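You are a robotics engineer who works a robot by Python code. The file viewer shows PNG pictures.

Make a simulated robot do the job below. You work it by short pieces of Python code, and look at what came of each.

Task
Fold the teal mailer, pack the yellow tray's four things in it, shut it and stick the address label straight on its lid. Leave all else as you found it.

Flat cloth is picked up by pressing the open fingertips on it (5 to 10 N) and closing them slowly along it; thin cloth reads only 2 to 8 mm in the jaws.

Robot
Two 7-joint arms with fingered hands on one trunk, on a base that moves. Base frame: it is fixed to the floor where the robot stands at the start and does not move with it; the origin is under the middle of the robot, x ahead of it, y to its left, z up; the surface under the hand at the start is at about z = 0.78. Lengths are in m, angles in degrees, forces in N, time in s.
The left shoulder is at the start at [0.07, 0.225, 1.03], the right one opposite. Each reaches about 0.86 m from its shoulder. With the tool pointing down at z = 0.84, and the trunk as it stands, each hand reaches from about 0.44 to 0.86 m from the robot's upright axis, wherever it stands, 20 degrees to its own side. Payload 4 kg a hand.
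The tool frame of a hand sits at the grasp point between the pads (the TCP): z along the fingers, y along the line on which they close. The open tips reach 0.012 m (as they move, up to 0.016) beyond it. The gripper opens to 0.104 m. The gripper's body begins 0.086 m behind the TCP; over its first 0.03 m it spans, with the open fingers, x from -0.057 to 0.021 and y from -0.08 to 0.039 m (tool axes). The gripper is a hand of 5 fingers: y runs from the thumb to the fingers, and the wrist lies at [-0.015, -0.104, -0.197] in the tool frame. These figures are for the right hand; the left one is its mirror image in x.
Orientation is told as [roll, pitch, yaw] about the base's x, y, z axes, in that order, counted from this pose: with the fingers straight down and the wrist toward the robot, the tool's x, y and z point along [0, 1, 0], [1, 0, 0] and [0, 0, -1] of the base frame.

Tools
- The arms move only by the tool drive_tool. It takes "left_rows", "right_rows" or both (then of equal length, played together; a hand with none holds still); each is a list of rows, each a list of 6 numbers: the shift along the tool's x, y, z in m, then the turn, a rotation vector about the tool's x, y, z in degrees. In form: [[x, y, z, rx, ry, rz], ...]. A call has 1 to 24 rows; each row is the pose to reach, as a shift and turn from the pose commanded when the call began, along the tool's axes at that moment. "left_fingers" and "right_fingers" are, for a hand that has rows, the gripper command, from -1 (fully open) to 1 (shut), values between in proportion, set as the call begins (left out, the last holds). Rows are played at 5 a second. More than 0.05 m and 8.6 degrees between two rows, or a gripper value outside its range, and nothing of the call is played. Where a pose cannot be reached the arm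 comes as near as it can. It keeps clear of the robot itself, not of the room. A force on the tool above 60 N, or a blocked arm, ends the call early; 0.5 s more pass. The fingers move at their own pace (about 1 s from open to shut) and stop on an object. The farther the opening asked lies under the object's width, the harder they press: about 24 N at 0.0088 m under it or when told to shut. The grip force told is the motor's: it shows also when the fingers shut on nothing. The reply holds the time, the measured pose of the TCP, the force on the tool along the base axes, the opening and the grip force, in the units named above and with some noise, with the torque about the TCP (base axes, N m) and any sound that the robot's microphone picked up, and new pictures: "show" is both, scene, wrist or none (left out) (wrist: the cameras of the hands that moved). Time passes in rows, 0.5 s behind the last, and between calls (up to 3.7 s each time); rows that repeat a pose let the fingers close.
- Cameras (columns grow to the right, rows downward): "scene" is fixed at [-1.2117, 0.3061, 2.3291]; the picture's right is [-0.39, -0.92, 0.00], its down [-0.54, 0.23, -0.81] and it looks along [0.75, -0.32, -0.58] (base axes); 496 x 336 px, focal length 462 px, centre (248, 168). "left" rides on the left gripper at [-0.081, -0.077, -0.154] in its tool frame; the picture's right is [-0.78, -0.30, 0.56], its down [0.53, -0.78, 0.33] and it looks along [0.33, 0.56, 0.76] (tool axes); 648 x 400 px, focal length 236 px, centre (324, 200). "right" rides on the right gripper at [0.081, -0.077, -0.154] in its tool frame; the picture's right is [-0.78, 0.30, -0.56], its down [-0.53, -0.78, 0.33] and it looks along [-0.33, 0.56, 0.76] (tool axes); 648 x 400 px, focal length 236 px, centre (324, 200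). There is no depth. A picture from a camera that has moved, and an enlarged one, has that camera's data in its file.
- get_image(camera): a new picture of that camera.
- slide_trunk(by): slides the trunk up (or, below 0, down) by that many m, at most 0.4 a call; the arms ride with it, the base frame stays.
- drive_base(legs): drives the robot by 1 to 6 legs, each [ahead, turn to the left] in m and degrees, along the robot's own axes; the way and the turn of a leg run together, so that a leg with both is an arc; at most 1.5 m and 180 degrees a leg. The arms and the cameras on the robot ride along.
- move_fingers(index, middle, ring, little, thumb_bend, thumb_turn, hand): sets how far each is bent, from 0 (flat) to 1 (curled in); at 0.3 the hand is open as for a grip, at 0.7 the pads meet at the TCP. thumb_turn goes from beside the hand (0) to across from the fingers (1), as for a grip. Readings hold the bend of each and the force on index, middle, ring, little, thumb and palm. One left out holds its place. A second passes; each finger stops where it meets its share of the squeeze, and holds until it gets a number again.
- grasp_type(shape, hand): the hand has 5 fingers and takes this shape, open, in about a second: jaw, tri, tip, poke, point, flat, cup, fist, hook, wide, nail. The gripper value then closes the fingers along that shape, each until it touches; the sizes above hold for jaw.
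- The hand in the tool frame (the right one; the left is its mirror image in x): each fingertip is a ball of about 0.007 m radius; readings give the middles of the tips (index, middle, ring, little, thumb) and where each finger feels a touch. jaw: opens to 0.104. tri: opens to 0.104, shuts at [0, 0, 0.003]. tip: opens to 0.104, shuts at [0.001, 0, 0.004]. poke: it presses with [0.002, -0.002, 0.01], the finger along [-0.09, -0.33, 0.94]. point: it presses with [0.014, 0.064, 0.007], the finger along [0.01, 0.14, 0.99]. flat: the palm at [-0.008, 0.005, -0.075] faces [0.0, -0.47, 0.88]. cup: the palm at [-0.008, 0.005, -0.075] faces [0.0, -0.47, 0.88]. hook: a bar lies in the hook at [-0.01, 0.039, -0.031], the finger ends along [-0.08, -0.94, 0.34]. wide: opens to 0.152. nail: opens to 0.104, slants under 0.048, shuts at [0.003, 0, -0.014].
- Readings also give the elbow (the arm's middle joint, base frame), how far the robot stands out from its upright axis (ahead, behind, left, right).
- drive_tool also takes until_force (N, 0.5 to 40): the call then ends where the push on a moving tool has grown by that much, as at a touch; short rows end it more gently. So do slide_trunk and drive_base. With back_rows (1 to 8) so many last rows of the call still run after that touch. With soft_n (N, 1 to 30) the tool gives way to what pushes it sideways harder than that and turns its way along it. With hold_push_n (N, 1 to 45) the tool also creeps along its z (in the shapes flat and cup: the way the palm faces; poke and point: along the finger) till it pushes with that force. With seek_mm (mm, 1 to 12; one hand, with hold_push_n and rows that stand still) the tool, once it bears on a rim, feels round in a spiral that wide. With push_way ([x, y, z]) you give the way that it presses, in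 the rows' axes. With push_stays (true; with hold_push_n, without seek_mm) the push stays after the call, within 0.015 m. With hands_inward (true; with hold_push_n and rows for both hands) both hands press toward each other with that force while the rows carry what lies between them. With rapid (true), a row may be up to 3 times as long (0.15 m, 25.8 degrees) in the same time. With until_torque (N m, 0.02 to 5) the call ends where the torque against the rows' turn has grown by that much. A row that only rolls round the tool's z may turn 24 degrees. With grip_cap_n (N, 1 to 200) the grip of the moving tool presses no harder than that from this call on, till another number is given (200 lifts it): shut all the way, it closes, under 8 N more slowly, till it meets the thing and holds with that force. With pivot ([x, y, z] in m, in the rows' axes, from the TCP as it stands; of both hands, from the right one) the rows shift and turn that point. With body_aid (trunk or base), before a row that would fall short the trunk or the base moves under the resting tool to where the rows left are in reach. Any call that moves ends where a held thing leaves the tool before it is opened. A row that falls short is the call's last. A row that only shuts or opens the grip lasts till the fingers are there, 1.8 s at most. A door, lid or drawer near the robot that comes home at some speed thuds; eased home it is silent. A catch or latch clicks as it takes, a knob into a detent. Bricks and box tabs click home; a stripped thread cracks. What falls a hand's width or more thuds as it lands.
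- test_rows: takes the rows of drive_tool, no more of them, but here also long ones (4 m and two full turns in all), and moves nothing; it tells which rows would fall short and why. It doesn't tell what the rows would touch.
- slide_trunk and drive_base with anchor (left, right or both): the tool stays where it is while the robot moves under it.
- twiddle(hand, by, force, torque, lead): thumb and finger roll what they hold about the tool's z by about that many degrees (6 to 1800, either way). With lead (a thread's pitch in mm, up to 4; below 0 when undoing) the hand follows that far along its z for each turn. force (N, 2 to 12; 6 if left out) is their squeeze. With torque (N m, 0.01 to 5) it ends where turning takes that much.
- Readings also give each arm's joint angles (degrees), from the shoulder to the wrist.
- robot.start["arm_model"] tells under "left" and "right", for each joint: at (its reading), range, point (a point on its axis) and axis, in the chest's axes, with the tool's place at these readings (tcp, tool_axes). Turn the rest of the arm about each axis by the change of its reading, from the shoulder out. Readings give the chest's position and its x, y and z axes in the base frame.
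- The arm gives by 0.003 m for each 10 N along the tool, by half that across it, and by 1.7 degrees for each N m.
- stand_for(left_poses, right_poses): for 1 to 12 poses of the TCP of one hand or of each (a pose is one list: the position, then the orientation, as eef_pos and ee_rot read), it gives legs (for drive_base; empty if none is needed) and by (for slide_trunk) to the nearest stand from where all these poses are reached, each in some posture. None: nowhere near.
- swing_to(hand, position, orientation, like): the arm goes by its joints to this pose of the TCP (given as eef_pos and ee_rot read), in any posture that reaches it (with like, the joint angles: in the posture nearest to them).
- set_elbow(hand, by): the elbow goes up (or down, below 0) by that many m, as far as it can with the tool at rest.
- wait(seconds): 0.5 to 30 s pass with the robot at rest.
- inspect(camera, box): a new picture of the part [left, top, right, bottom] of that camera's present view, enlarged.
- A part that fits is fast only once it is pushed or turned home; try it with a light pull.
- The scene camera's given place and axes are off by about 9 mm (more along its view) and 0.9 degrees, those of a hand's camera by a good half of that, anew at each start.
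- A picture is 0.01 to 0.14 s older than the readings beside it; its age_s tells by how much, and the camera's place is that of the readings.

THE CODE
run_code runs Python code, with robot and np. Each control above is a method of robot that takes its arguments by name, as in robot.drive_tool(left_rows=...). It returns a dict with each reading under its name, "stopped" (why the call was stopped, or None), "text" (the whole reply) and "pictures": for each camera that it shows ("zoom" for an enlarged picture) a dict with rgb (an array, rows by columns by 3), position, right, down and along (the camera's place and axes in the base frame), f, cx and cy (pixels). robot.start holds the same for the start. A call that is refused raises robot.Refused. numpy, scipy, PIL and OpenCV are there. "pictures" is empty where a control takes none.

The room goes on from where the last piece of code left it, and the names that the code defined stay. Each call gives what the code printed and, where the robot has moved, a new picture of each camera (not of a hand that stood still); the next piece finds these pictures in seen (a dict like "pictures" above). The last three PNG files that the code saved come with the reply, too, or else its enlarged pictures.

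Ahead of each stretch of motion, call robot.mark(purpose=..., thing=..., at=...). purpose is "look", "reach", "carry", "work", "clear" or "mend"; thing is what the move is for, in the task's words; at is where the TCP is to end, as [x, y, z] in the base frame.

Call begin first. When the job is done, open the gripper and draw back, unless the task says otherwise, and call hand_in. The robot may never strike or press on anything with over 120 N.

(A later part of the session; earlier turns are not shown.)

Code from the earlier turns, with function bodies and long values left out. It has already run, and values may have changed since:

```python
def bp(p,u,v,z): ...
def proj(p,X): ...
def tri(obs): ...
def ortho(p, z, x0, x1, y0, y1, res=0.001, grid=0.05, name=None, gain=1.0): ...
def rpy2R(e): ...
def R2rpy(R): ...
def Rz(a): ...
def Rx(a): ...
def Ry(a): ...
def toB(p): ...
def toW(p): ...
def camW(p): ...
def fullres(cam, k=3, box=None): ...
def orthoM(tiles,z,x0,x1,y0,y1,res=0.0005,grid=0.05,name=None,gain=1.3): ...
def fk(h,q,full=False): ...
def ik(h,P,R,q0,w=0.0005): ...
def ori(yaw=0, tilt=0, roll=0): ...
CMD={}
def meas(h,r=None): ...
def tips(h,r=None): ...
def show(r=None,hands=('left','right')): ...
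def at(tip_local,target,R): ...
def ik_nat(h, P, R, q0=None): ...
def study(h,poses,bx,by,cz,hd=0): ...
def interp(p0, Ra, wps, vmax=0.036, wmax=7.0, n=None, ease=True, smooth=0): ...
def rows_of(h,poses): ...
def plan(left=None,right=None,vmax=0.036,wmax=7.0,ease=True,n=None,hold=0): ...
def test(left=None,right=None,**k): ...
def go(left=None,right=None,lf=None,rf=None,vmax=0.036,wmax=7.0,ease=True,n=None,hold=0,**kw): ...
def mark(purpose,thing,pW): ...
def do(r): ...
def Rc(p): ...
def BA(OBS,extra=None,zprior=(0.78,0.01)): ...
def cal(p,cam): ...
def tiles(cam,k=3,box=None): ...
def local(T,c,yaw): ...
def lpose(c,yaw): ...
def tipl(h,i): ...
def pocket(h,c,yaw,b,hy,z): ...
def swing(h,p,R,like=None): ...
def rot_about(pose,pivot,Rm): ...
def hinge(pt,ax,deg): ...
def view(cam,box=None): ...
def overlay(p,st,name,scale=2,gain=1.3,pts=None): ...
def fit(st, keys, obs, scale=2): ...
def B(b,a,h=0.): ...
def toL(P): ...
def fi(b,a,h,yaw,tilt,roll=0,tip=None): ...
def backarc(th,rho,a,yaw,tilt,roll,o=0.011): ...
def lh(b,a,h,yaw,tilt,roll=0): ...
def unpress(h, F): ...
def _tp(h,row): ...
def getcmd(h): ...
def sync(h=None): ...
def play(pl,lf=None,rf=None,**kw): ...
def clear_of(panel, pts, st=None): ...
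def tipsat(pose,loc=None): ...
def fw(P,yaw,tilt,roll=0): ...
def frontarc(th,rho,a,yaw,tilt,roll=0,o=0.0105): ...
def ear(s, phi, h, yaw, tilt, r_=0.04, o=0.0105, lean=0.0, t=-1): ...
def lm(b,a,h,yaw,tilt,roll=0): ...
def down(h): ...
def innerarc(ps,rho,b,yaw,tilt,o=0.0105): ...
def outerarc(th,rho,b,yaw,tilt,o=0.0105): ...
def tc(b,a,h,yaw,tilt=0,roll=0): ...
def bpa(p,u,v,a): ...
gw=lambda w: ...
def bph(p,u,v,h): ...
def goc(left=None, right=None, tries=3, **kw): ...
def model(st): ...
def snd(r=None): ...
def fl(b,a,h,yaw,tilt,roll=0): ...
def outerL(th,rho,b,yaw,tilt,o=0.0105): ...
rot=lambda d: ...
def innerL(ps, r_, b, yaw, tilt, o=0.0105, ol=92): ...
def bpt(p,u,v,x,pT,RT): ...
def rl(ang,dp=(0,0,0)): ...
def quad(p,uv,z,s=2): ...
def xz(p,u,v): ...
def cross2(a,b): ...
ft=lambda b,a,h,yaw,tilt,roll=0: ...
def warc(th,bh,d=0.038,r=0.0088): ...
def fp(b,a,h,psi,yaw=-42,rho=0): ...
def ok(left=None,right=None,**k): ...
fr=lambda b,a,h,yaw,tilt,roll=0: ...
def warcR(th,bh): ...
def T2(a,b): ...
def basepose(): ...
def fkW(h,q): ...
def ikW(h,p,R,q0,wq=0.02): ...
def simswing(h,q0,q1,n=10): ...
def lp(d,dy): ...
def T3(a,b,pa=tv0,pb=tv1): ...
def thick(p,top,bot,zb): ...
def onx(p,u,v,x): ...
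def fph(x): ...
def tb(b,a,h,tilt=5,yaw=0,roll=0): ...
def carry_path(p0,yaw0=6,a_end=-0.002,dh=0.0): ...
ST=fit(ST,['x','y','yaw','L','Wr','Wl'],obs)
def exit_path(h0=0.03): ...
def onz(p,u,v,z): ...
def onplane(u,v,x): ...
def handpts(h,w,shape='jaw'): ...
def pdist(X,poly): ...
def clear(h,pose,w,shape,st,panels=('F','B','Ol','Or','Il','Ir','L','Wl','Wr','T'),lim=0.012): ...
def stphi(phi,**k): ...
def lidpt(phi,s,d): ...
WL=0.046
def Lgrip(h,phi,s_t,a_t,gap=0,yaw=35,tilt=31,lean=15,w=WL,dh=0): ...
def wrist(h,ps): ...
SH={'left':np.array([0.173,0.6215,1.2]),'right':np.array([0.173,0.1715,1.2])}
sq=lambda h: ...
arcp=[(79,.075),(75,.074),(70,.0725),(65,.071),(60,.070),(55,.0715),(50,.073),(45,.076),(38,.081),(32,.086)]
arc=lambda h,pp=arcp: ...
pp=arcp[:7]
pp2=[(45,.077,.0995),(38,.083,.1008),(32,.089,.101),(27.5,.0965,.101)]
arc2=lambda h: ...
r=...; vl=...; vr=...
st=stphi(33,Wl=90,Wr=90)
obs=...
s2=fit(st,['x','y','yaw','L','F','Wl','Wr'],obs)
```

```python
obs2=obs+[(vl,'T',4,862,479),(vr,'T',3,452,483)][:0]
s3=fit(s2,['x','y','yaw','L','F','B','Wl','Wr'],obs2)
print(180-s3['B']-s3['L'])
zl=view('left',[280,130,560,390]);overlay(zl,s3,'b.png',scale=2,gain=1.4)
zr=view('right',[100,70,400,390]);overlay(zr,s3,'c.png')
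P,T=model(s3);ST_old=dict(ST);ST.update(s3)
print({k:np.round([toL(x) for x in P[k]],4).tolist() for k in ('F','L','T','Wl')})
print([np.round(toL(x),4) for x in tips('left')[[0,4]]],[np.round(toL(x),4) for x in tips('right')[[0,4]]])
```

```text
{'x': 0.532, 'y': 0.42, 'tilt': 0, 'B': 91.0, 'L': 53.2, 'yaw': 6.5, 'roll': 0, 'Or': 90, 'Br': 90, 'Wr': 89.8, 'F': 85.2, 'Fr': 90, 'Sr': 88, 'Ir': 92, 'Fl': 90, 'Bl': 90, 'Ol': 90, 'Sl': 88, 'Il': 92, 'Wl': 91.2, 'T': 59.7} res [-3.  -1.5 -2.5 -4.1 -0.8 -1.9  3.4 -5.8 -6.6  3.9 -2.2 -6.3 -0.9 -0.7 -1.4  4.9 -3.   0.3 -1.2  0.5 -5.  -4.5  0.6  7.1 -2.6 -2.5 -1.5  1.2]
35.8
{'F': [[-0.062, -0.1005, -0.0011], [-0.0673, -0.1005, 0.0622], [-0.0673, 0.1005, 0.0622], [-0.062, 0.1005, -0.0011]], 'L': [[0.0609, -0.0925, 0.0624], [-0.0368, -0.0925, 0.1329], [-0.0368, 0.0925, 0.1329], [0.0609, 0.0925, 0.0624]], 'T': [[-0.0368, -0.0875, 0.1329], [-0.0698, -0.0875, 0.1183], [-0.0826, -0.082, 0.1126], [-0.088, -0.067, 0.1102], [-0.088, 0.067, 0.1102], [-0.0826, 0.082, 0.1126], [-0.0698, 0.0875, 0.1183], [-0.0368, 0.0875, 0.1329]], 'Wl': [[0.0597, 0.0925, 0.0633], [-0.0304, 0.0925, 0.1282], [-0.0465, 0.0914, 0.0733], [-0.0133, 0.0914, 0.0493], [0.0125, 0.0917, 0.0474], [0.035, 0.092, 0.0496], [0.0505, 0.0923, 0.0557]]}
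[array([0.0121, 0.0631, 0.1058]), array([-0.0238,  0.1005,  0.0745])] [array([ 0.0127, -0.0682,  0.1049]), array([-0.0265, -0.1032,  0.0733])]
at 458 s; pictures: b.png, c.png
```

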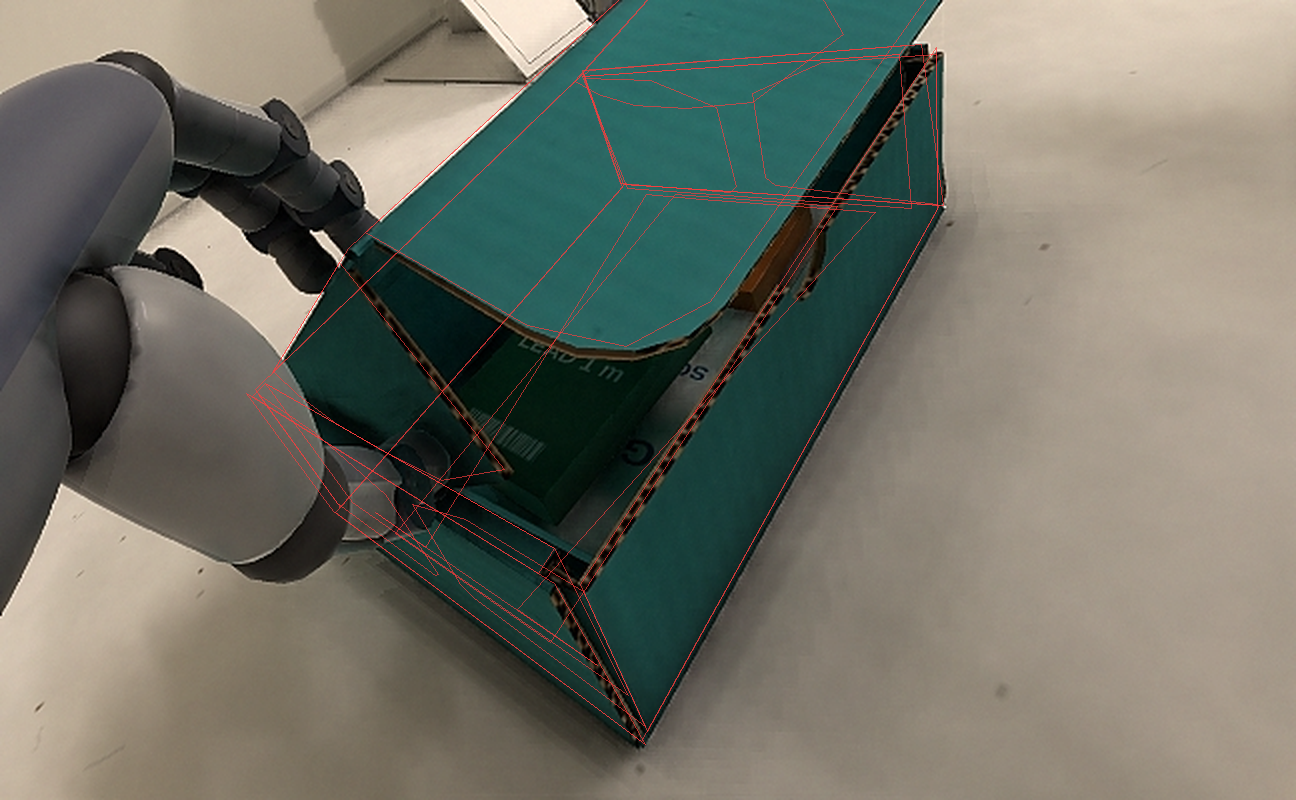

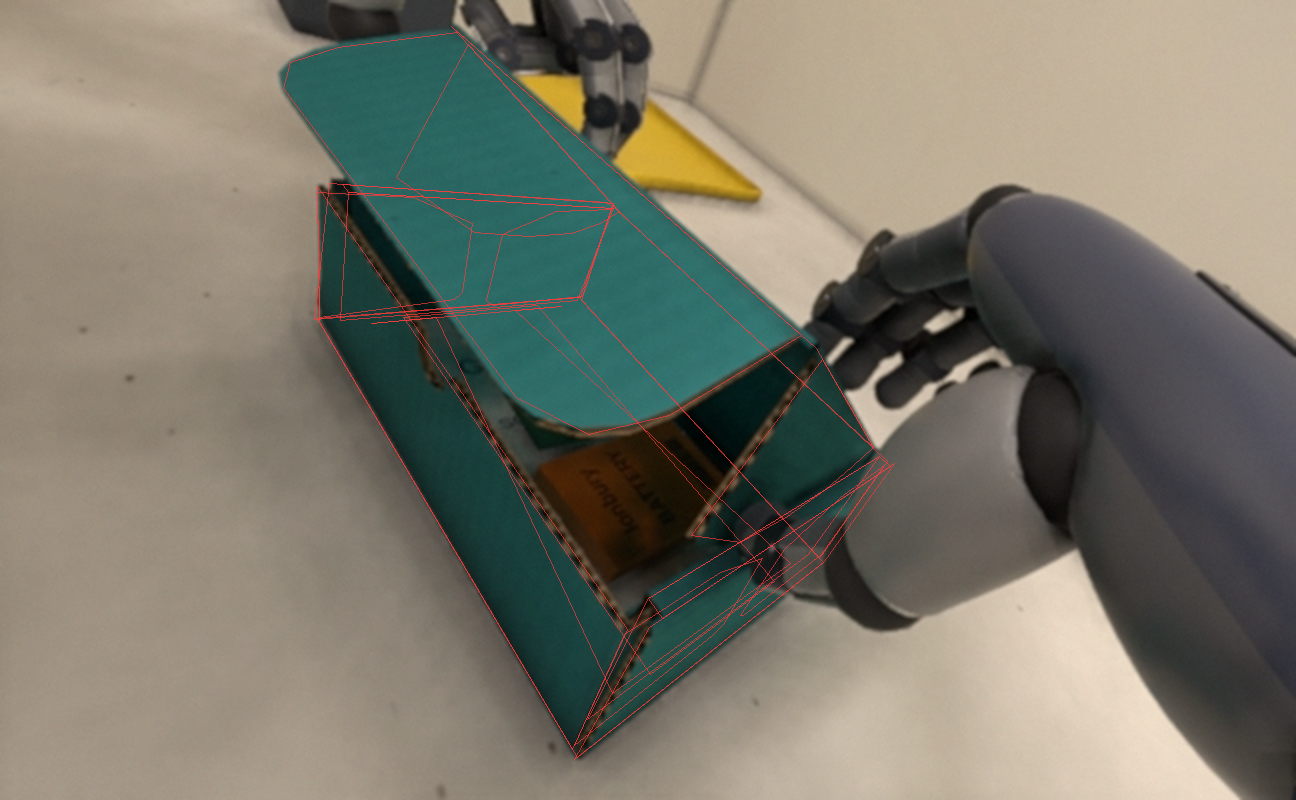

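```python
HG=np.array([0.061,0.0624])
TH=np.array([0,-(WL/2+0.0085),0.003]);IXL=np.array([-0.008,WL/2+0.0072,0.004])
def tuckpt(phi,T,d,off):
    c=lidpt(phi,0.1205,0);g=np.radians(T-phi)
    return c+d*np.array([-np.cos(g),-np.sin(g)])+off*np.array([-np.sin(g),np.cos(g)])
def thp(bh,tau,a=0.03,yaw=-12):
    R=ori(yaw+ST['yaw'],tau);return B(bh[0],a,bh[1])-R@TH,R
def pinch(phi,T,tau,d=0.034,off=0.0083,**k): return thp(tuckpt(phi,T,d,off),tau,**k)
sync()
pL,RL=CMD['left'];pRr,RR=CMD['right']
dB=lambda b,a,h:Rz(ST['yaw'])@np.array([b,a,h])
wl=[(pL+dB(0.002,0.006,0.012),RL),(pL+dB(0.0,0.010,0.045),RL),(pL+dB(-0.012,0.002,0.070),Rz(ST['yaw'])@ori(-28,24)@Ry(-10)),thp((-0.066,0.150),15,a=0.06,yaw=-18),pinch(36,60,10,off=0.014)]
wr=[(pRr+dB(0,0.001,-0.0025),RR)]
pl=plan(wl,wr,n=12);pl['right']=[interp(pRr,RR,wr,n=2,ease=False)[0]]+[wr[0]]*11
for i in range(12):
    print(i,np.round(toL(pl['left'][i][0]),3),round(np.linalg.norm(wrist('left',pl['left'][i])-SH['left']),3),clear('left',pl['left'][i],WL,'tri',ST,lim=0.012))
def hh(pl_,pr_):
    A=[(pl_[0]+pl_[1]@x,r,n) for n,x,r in handpts('left',WL,'tri')];Bq=[(pr_[0]+pr_[1]@x,r,n) for n,x,r in handpts('right',WL,'jaw')]
    return min((round(np.linalg.norm(a-b)-r1-r2,3),n1,n2) for a,r1,n1 in A for b,r2,n2 in Bq)
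for phi,T,tau in [(36,60,10),(36,75,10),(36,90,10),(36,104,9),(30,104,15),(24,104,21)]:
    ps=pinch(phi,T,tau);print(phi,T,np.round(toL(ps[0]),3),clear('left',ps,WL,'tri',stphi(phi,T=T)),hh(ps,wr[0]))
ok(left=wl+[pinch(36,104,9),pinch(24,104,21),thp((-0.068,0.076),-3)],n=22)
```

```text
0 [-0.003  0.089  0.101] 0.303 t0*-Wl:4 i0*-L:7 m0*-L:10 t0*-Ol:12
1 [-0.004  0.093  0.123] 0.287 t0*-Wl:7
2 [-0.007  0.093  0.14 ] 0.27 t0*-Wl:7 t0*-L:7
3 [-0.011  0.091  0.149] 0.25 t0*-L:3 t0*-Wl:4 t0*-T:9
4 [-0.015  0.088  0.157] 0.234 t0*-L:3 t0*-T:7 t0*-Wl:9
5 [-0.02   0.082  0.161] 0.222 t0*-L:7 t0*-T:9
6 [-0.024  0.074  0.161] 0.217 t0*-T:10 t0*-L:12
7 [-0.029  0.065  0.161] 0.215 
8 [-0.034  0.057  0.161] 0.218 
9 [-0.039  0.047  0.158] 0.228 
10 [-0.042  0.031  0.146] 0.247 t0*-T:10
11 [-0.043  0.024  0.141] 0.257 t0*-T:6 i0*-L:12
36 60 [-0.041  0.024  0.135] t0*-T:-0 i0*-L:8 m0*-L:10 (np.float64(0.072), 'i0', 'i1')
36 75 [-0.038  0.024  0.127] t0*-T:-0 i0*-L:3 m0*-L:5 (np.float64(0.07), 'i0', 'i0')
36 90 [-0.033  0.024  0.119] i0*-L:-0 t0*-T:-0 m0*-L:2 (np.float64(0.067), 'i0', 'i0')
36 104 [-0.027  0.024  0.113] i0*-L:-2 t0*-T:-0 m0*-L:-0 (np.float64(0.065), 'i0', 'i0')
30 104 [-0.032  0.024  0.103] i0*-L:-2 t0*-T:-0 m0*-L:-0 (np.float64(0.065), 'i0', 'i0')
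24 104 [-0.035  0.024  0.093] i0*-L:-2 t0*-T:-0 m0*-L:-0 t0*-F:9 (np.float64(0.066), 'i0', 'i0')
left hand would fall short: row 6, 7, 8, 9, 10, 11, 12 (row 6: joint 4 at its end (1 is at the shoulder); short by 0.01 m and 4.0 degrees; another posture of the arm reaches the last pose; with body_aid the robot looks for a place from which the rows are in reach)
at 458 s; pictures: scene
```

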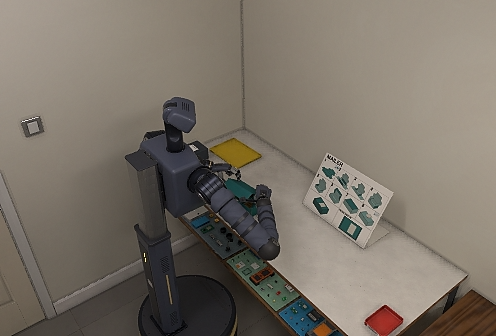

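```python
WP=0.056
def tipv(w): return np.array([0,-(w/2+0.0085),0.003]),np.array([-0.008,w/2+0.0072,0.004])
def thp(bh,tau,a=0.035,yaw=-42,lean=22,rot=0,w=WP):
    R=Rz(ST['yaw'])@Ry(-rot)@ori(yaw,tau)@Ry(-lean);return B(bh[0],a,bh[1])-R@tipv(w)[0],R
def pinch(phi,T,tau,d=0.034,off=0.0083,**k): return thp(tuckpt(phi,T,d,off),tau,rot=36-phi,**k)
wd=lambda ps:round(np.linalg.norm(wrist('left',ps)-SH['left']),3)
for phi,T,tau in [(36,60,15),(36,75,15),(36,90,15),(36,104,15),(30,104,15),(24,104,15)]:
    ps=pinch(phi,T,tau,a=0.05);print(phi,T,np.round(toL(ps[0]),3),wd(ps),clear('left',ps,WP,'tri',stphi(phi,T=T)),hh(ps,wr[0]))
wl=[(pL+dB(0.002,0.006,0.012),RL),thp((-0.035,0.112),27,a=0.112,yaw=-39,lean=19),thp((-0.058,0.138),20,a=0.108,yaw=-42),thp((-0.068,0.138),16,a=0.08),pinch(36,60,15,off=0.014,a=0.05)]
pl=plan(wl,wr,n=10)
for i in range(10):
    print(i,np.round(toL(pl['left'][i][0]),3),wd(pl['left'][i]),clear('left',pl['left'][i],WP,'tri',ST,lim=0.012))
ok(left=wl+[pinch(36,104,15,a=0.05),pinch(24,104,15,a=0.05),thp((-0.068,0.076),0,a=0.05)],n=22)
```

```text
36 60 [-0.045  0.028  0.139] 0.279 t0*-T:-0 i0*-L:10 i0*-T:10 m0*-L:12 (np.float64(0.073), 'i0*', 'i1')
36 75 [-0.042  0.028  0.13 ] 0.286 t0*-T:-0 i0*-L:5 m0*-L:7 i0*-T:7 (np.float64(0.07), 'i0', 'i1')
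36 90 [-0.037  0.028  0.123] 0.294 t0*-T:-0 i0*-L:1 m0*-L:3 i0*-T:11 (np.float64(0.066), 'i0*', 'i0')
36 104 [-0.031  0.028  0.117] 0.302 t0*-T:-0 i0*-L:0 m0*-L:2 (np.float64(0.063), 'i0', 'i0')
30 104 [-0.036  0.028  0.107] 0.294 t0*-T:-0 i0*-L:0 m0*-L:2 (np.float64(0.064), 'i0', 'i0')
24 104 [-0.04   0.028  0.097] 0.292 t0*-T:-0 i0*-L:0 m0*-L:2 t0*-F:9 (np.float64(0.065), 'i0', 'i0')
0 [-0.004  0.088  0.099] 0.304 t0*-Wl:5 t0*-Ol:7 t0*-Il:9 i0*-L:9
1 [-0.005  0.091  0.112] 0.298 t0*-Wl:9
2 [-0.009  0.093  0.125] 0.295 t0*-Wl:11
3 [-0.015  0.092  0.136] 0.29 t0*-Wl:12
4 [-0.023  0.089  0.144] 0.283 
5 [-0.032  0.087  0.153] 0.277 
6 [-0.038  0.07   0.152] 0.273 t0*-T:8
7 [-0.043  0.053  0.15 ] 0.272 t0*-T:9
8 [-0.045  0.036  0.146] 0.273 t0*-T:7
9 [-0.047  0.028  0.144] 0.275 t0*-T:6
every row is in reach
at 458 s; pictures: scene
```

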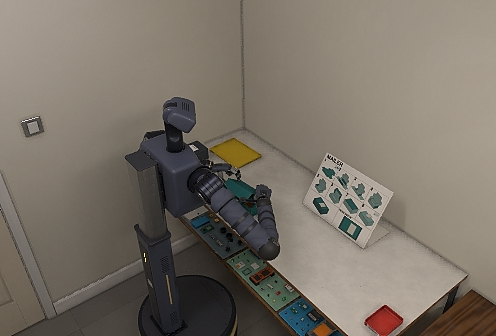

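```python
AP=0.035
wl=[(pL+dB(0.002,0.006,0.012),RL),thp((-0.035,0.114),27,a=0.113,yaw=-39,lean=19),thp((-0.058,0.143),20,a=0.108,yaw=-42),thp((-0.068,0.143),16,a=0.08),pinch(36,60,15,off=0.018,a=AP)]
pl=plan(wl,wr,n=11);pl['right']=[wr[0]]*11
if ok(left=wl,n=11):
    mark('reach','tuck flap of the mailer lid',wl[-1][0])
    r=play(pl,gw(WP),None);show(r)
    print([np.round(toL(x),4) for x in tips('left')[[0,4]]],[np.round(toL(x),4) for x in tips('right')[[0,4]]])
    zl=view('left');overlay(zl,ST,'b.png',scale=2,gain=1.4)
    zr=view('right',[100,70,400,390]);overlay(zr,ST,'c.png')
```

```text
every row is in reach
t 460.8 stopped: None | base [0.1025 0.3967] -0.2 chest z 1.1997
left p [0.4819 0.4277 0.9308] rpy [-21.8 -15.2 -35.4] F [ 0.7  0.2 -0.8] M [-0.03  0.02 -0.01] w 0.0563 gf 0.0 ff [0.1, 0.0, 0.1, 0.0, 0.0, 0.0]
    q [12.7, 37.2, -33.0, 136.9, 43.5, -62.3, 26.5] elbow [0.2484 0.8101 0.9413]
right p [0.5369 0.3302 0.8741] rpy [ 15.  -31.2  41.1] F [ 2.9 -1.8  7.6] M [-0.08  0.08 -0.06] w 0.0455 gf 0.0 ff [2.7, 0.0, 0.0, 0.0, 7.2, 0.1]
    q [21.7, 54.9, -55.5, 121.7, 38.8, -16.3, 22.9] elbow [ 0.2562 -0.0933  1.0158]
  >> right_touch: [[0.0076, 0.0245, 0.0064], -, -, -, [-0.004, -0.0319, 0.0108]]
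  >> left joints allow a turn about the tool's z of: [220.0, -60.0]
  >> right joints allow a turn about the tool's z of: [110.0, -10.0]
[array([-0.0303, -0.0179,  0.1573]), array([-0.0748,  0.0355,  0.1356])] [array([ 0.012 , -0.0683,  0.1059]), array([-0.0256, -0.1034,  0.0739])]
at 461 s; pictures: scene, left, b.png, c.png
```

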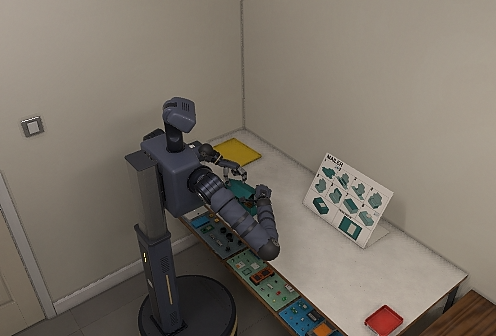

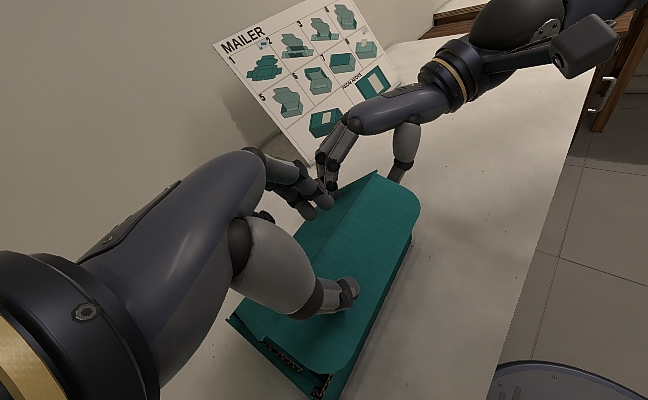

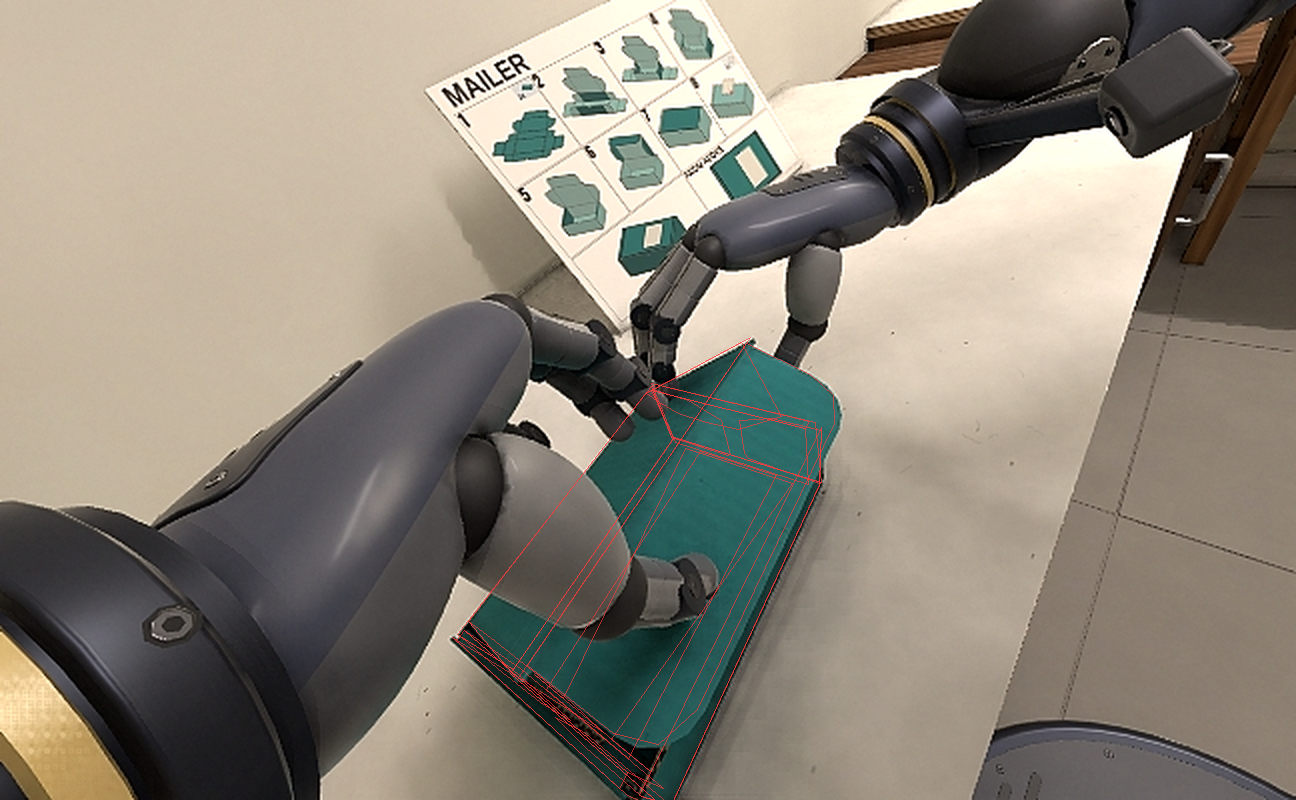

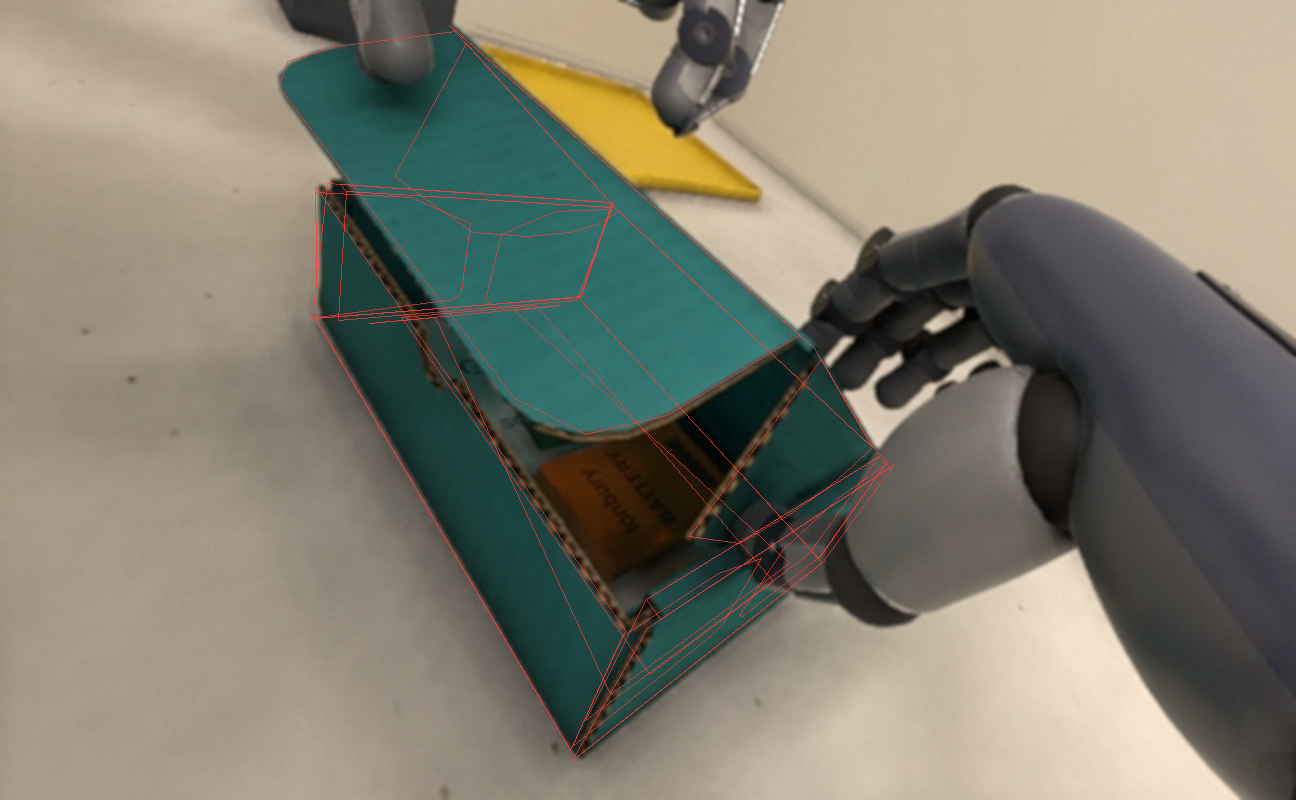

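```python
wf=[pinch(35.8,T,15,a=AP) for T in (62,75,88,98,107)]
if ok(left=wf,n=9):
    mark('work','tuck flap of the mailer lid',wf[-1][0])
    r=goc(left=wf,n=9,hold=2);show(r)
    print([np.round(toL(x),4) for x in tips('left')[[0,4]]],[np.round(toL(x),4) for x in tips('right')[[0,4]]])
    st=stphi(35.8,T=104)
    zl=view('left');overlay(zl,st,'b.png',scale=2,gain=1.4)
    zr=view('right',[100,70,400,390]);overlay(zr,st,'c.png')
```

```text
every row is in reach
t 463.5 stopped: None | base [0.1025 0.3966] -0.2 chest z 1.2001
left p [0.4988 0.4296 0.8999] rpy [-22.1 -14.9 -35.2] F [-3.1 -1.7  3.3] M [0.03 0.12 0.08] w 0.0567 gf 0.0 ff [0.1, 0.1, 0.1, 0.0, 4.4, 0.0]
    q [11.6, 37.1, -34.3, 130.7, 44.2, -56.7, 22.0] elbow [0.247  0.8136 0.9384]
right p [0.5358 0.3315 0.8732] rpy [ 14.9 -31.3  41.4] F [1.5 1.1 5.3] M [-0.13  0.04  0.03] w 0.0467 gf 0.1 ff [0.2, 0.0, 0.1, 0.0, 6.2, 0.1]
    q [21.8, 54.9, -55.7, 121.6, 38.8, -16.2, 22.8] elbow [ 0.2553 -0.0912  1.015 ]
  >> left_mean force: [-1.75, 2.65, 3.1]
  >> left_touch: [-, -, -, -, [0.0033, -0.0333, 0.0051]]
  >> right_mean force: [-0.12, -1.79, 6.14]
  >> right_touch: [-, -, -, -, [-0.0048, -0.0324, 0.011]]
  >> left joints allow a turn about the tool's z of: [210.0, -70.0]
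[array([-0.0131, -0.0178,  0.1262]), array([-0.0579,  0.0354,  0.1048])] [array([ 0.0111, -0.0684,  0.1043]), array([-0.0264, -0.1021,  0.0729])]
at 464 s; pictures: scene, left, b.png, c.png
```

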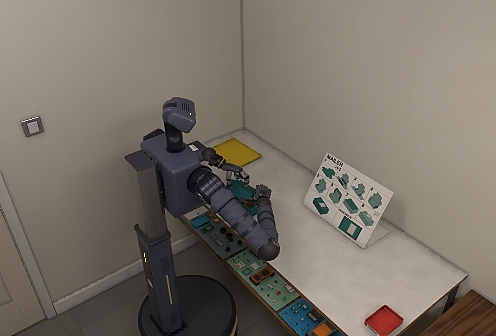

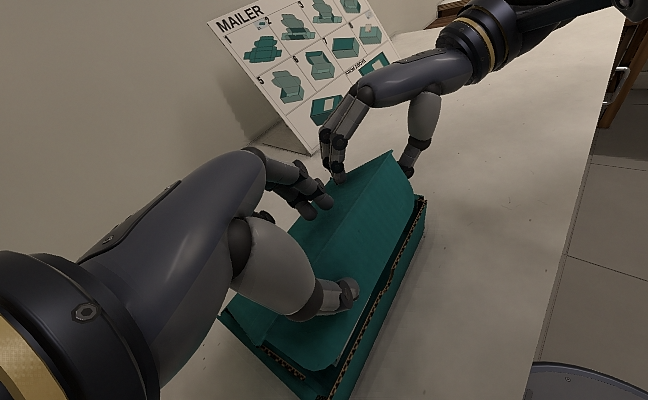

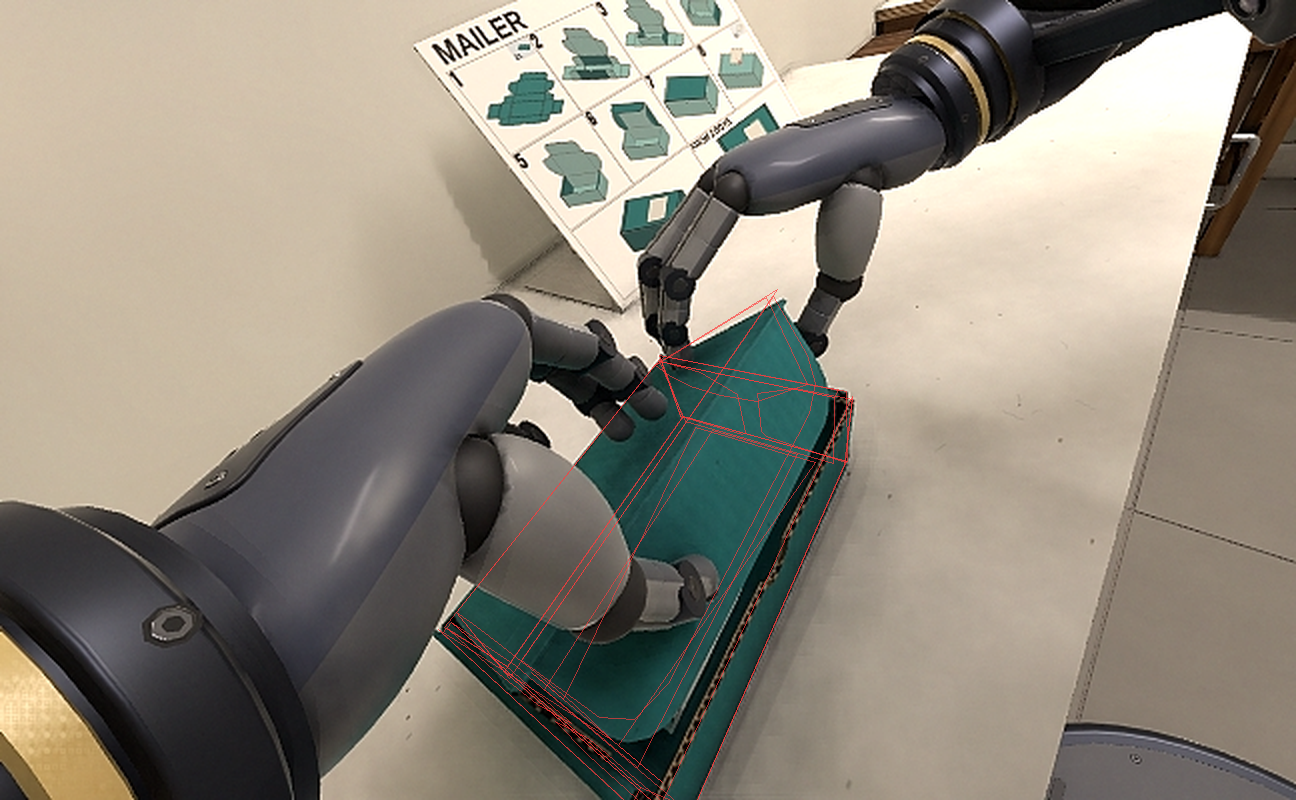

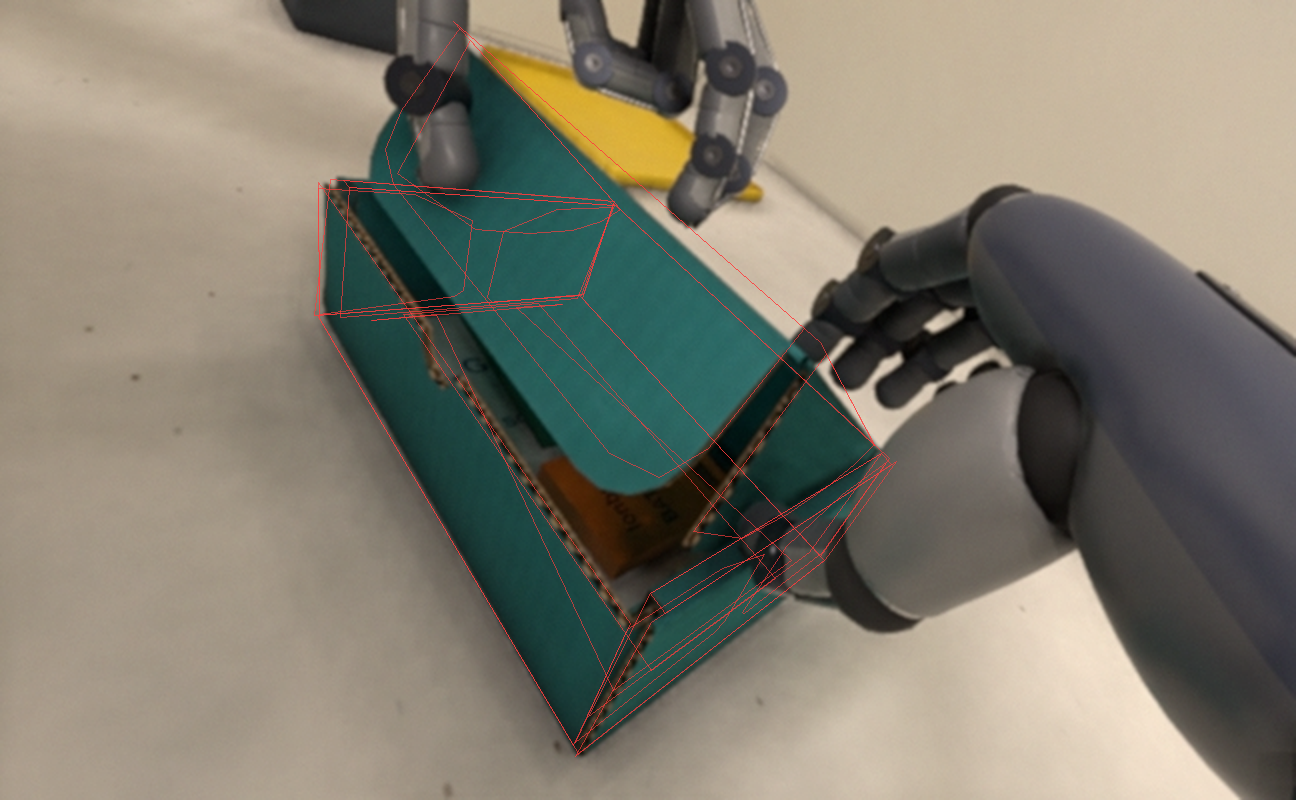

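```python
P,T=model(st)
print([tuple(np.round(proj(zr,x)*2).astype(int).tolist()) for x in P['T']])
obs=[(zr,'F',3,324,310),(zr,'F',2,325,186),(zr,'F',1,630,632),(zr,'F',0,580,754),(zr,'L',1,815,362),(zr,'T',0,792,346),(zr,'T',7,468,52),(zr,'Wr',2,688,546),(zr,'T',3,572,466),(zr,'T',4,374,185),
     (zl,'L',1,785,301),(zl,'F',1,852,397),(zl,'F',0,848,468),(zl,'T',4,662,734)]
s4=fit(stphi(33,T=93),['x','y','yaw','L','F','B','T'],obs)
print(180-s4['B']-s4['L'])
overlay(zl,s4,'b.png',scale=2,gain=1.4);overlay(zr,s4,'c.png')
ST_prev=dict(ST);ST.update(s4);P,T=model(ST)
print({k:np.round([toL(x) for x in P[k]],4).tolist() for k in ('F','L','T')})
print([np.round(toL(x),4) for x in tips('left')[[0,4]]],[np.round(toL(x),4) for x in tips('right')[[0,4]]])
```

```text
[(805, 329), (709, 448), (659, 477), (610, 453), (393, 185), (386, 150), (402, 111), (460, 28)]
{'x': 0.5331, 'y': 0.42, 'tilt': 0, 'B': 86.8, 'L': 61.0, 'yaw': 5.4, 'roll': 0, 'Or': 90, 'Br': 90, 'Wr': 89.8, 'F': 85.0, 'Fr': 90, 'Sr': 88, 'Ir': 92, 'Fl': 90, 'Bl': 90, 'Ol': 90, 'Sl': 88, 'Il': 92, 'Wl': 91.2, 'T': 90.0} res [  3.7   6.7   1.9  -4.6  -6.5  -9.7 -10.7  -9.4  -9.5   0.5  -1.    3.1  -2.3  -4.4   4.4  -5.3   2.   -0.7  -3.7   1.2  -5.8   0.9   2.1   1.7  -2.2  -1.9
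  20.4 -35.7]
32.2
{'F': [[-0.062, -0.1005, -0.0011], [-0.0675, -0.1005, 0.0622], [-0.0675, 0.1005, 0.0622], [-0.062, 0.1005, -0.0011]], 'L': [[0.0655, -0.0925, 0.0623], [-0.0364, -0.0925, 0.1265], [-0.0364, 0.0925, 0.1265], [0.0655, 0.0925, 0.0623]], 'T': [[-0.0364, -0.0875, 0.1265], [-0.0556, -0.0875, 0.096], [-0.0631, -0.082, 0.0842], [-0.0663, -0.067, 0.0791], [-0.0663, 0.067, 0.0791], [-0.0631, 0.082, 0.0842], [-0.0556, 0.0875, 0.096], [-0.0364, 0.0875, 0.1265]]}
[array([-0.0138, -0.018 ,  0.1262]), array([-0.0597,  0.0344,  0.1048])] [array([ 0.0113, -0.068 ,  0.1043]), array([-0.0256, -0.1025,  0.0729])]
at 464 s; pictures: b.png, c.png
```

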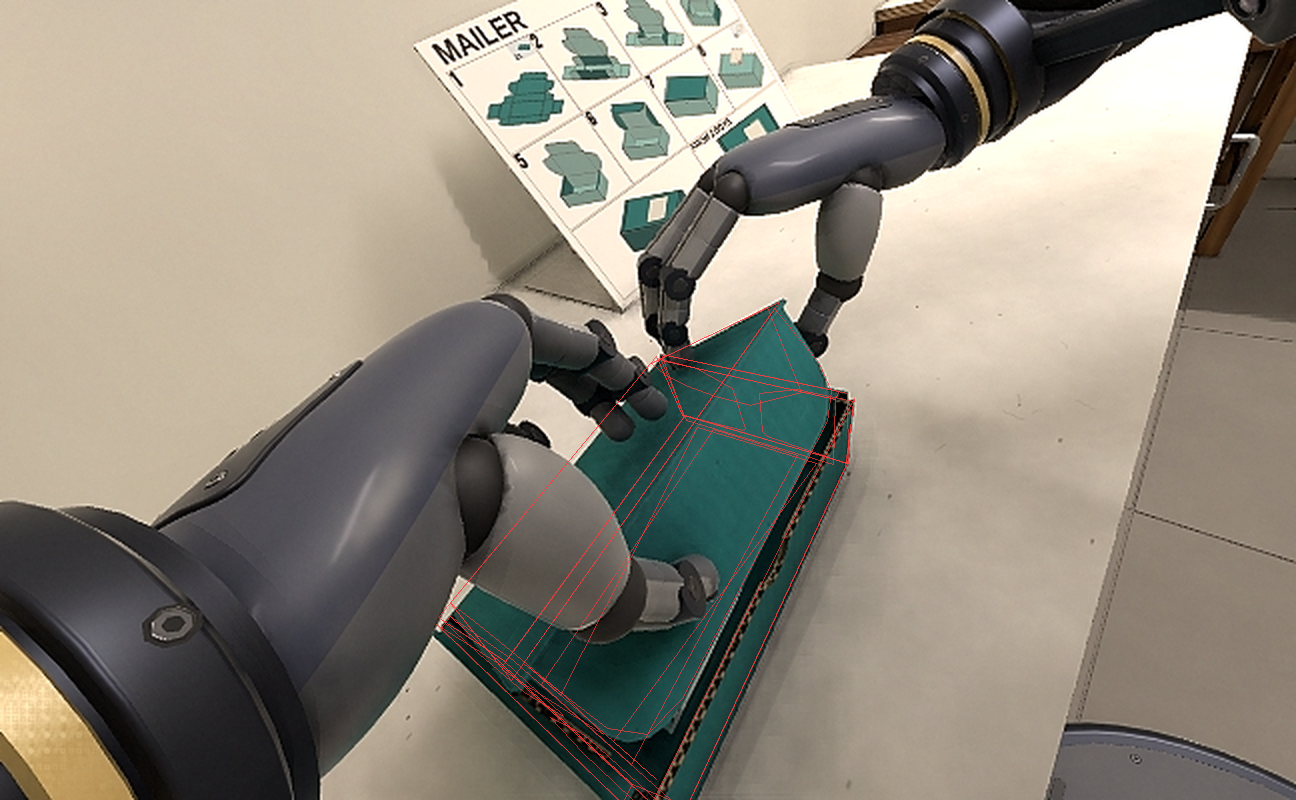

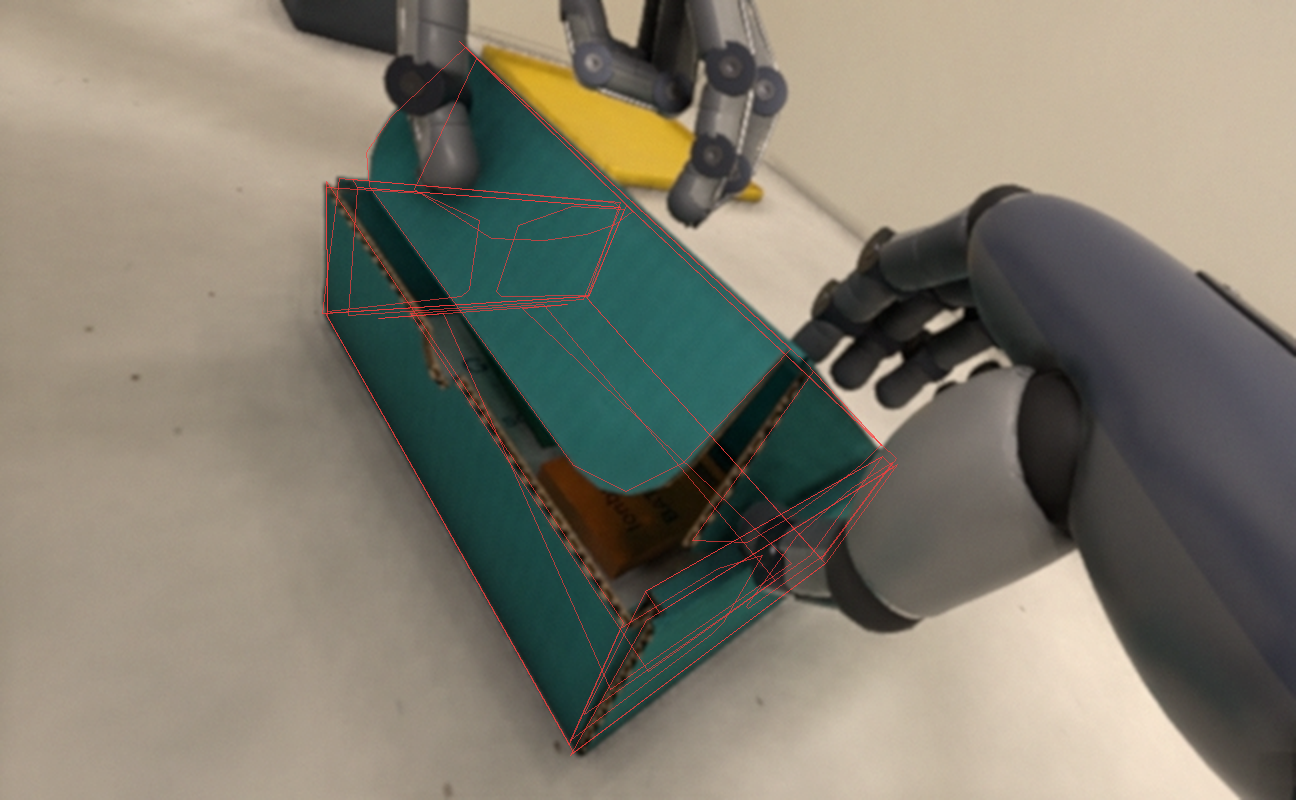

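```python
pL,RL=CMD['left'];th0=pL+RL@tipv(WP)[0]
def rel(db,dh,rot,da=0):
    Rr=Rz(ST['yaw'])@Ry(-rot)@Rz(-ST['yaw'])@RL
    return th0+dB(db,da,dh)-Rr@tipv(WP)[0],Rr
w=[rel(0.004,-0.005,2.5),rel(0.0035,-0.018,7),rel(-0.0005,-0.028,11.5)]
print([np.round(toL(p+R@tipv(WP)[1]),4) for p,R in w])
if ok(left=w,n=10):
    mark('work','tuck flap of the mailer lid',w[-1][0])
    r=goc(left=w,n=10,until_force=4.5);show(r)
    print([np.round(toL(x),4) for x in tips('left')[[0,4]]],[np.round(toL(x),4) for x in tips('right')[[0,4]]])
    st=stphi(22,T=102)
    zl=view('left');overlay(zl,st,'b.png',scale=2,gain=1.4)
    zr=view('right',[100,70,400,390]);overlay(zr,st,'c.png')
```

```text
[array([-0.0076, -0.0169,  0.1212]), array([-0.01  , -0.0169,  0.1117]), array([-0.0162, -0.0169,  0.105 ])]
every row is in reach
t 466.1 stopped: None | base [0.1025 0.3967] -0.2 chest z 1.201
left p [0.4971 0.4287 0.8765] rpy [-13.8 -23.4 -37.9] F [-2.7 -0.1  2.4] M [0.02 0.06 0.05] w 0.0563 gf 0.0 ff [0.9, 0.0, 0.0, 0.0, 2.9, 0.0]
    q [2.7, 36.9, -34.9, 131.2, 32.4, -45.4, 14.9] elbow [0.2053 0.8118 0.93  ]
right p [0.5338 0.3316 0.8742] rpy [ 14.9 -31.3  41.4] F [ 1.6 -0.1  7.6] M [-0.14  0.04  0.05] w 0.0465 gf 0.0 ff [0.1, 0.1, 0.0, 0.0, 7.4, 0.0]
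    q [21.8, 54.8, -55.7, 121.6, 38.9, -16.1, 22.7] elbow [ 0.257  -0.0882  1.02  ]
  >> left_touch: [[-0.0094, 0.032, 0.0083], -, -, -, [0.0049, -0.0318, 0.0046]]
  >> right_touch: [-, -, -, -, [-0.0046, -0.0343, 0.0114]]
  >> left joints allow a turn about the tool's z of: [300.0, -70.0]
[array([-0.0173, -0.0191,  0.1071]), array([-0.0585,  0.0337,  0.0764])] [array([ 0.0108, -0.067 ,  0.1048]), array([-0.0293, -0.1022,  0.073 ])]
at 466 s; pictures: scene, left, b.png, c.png
```

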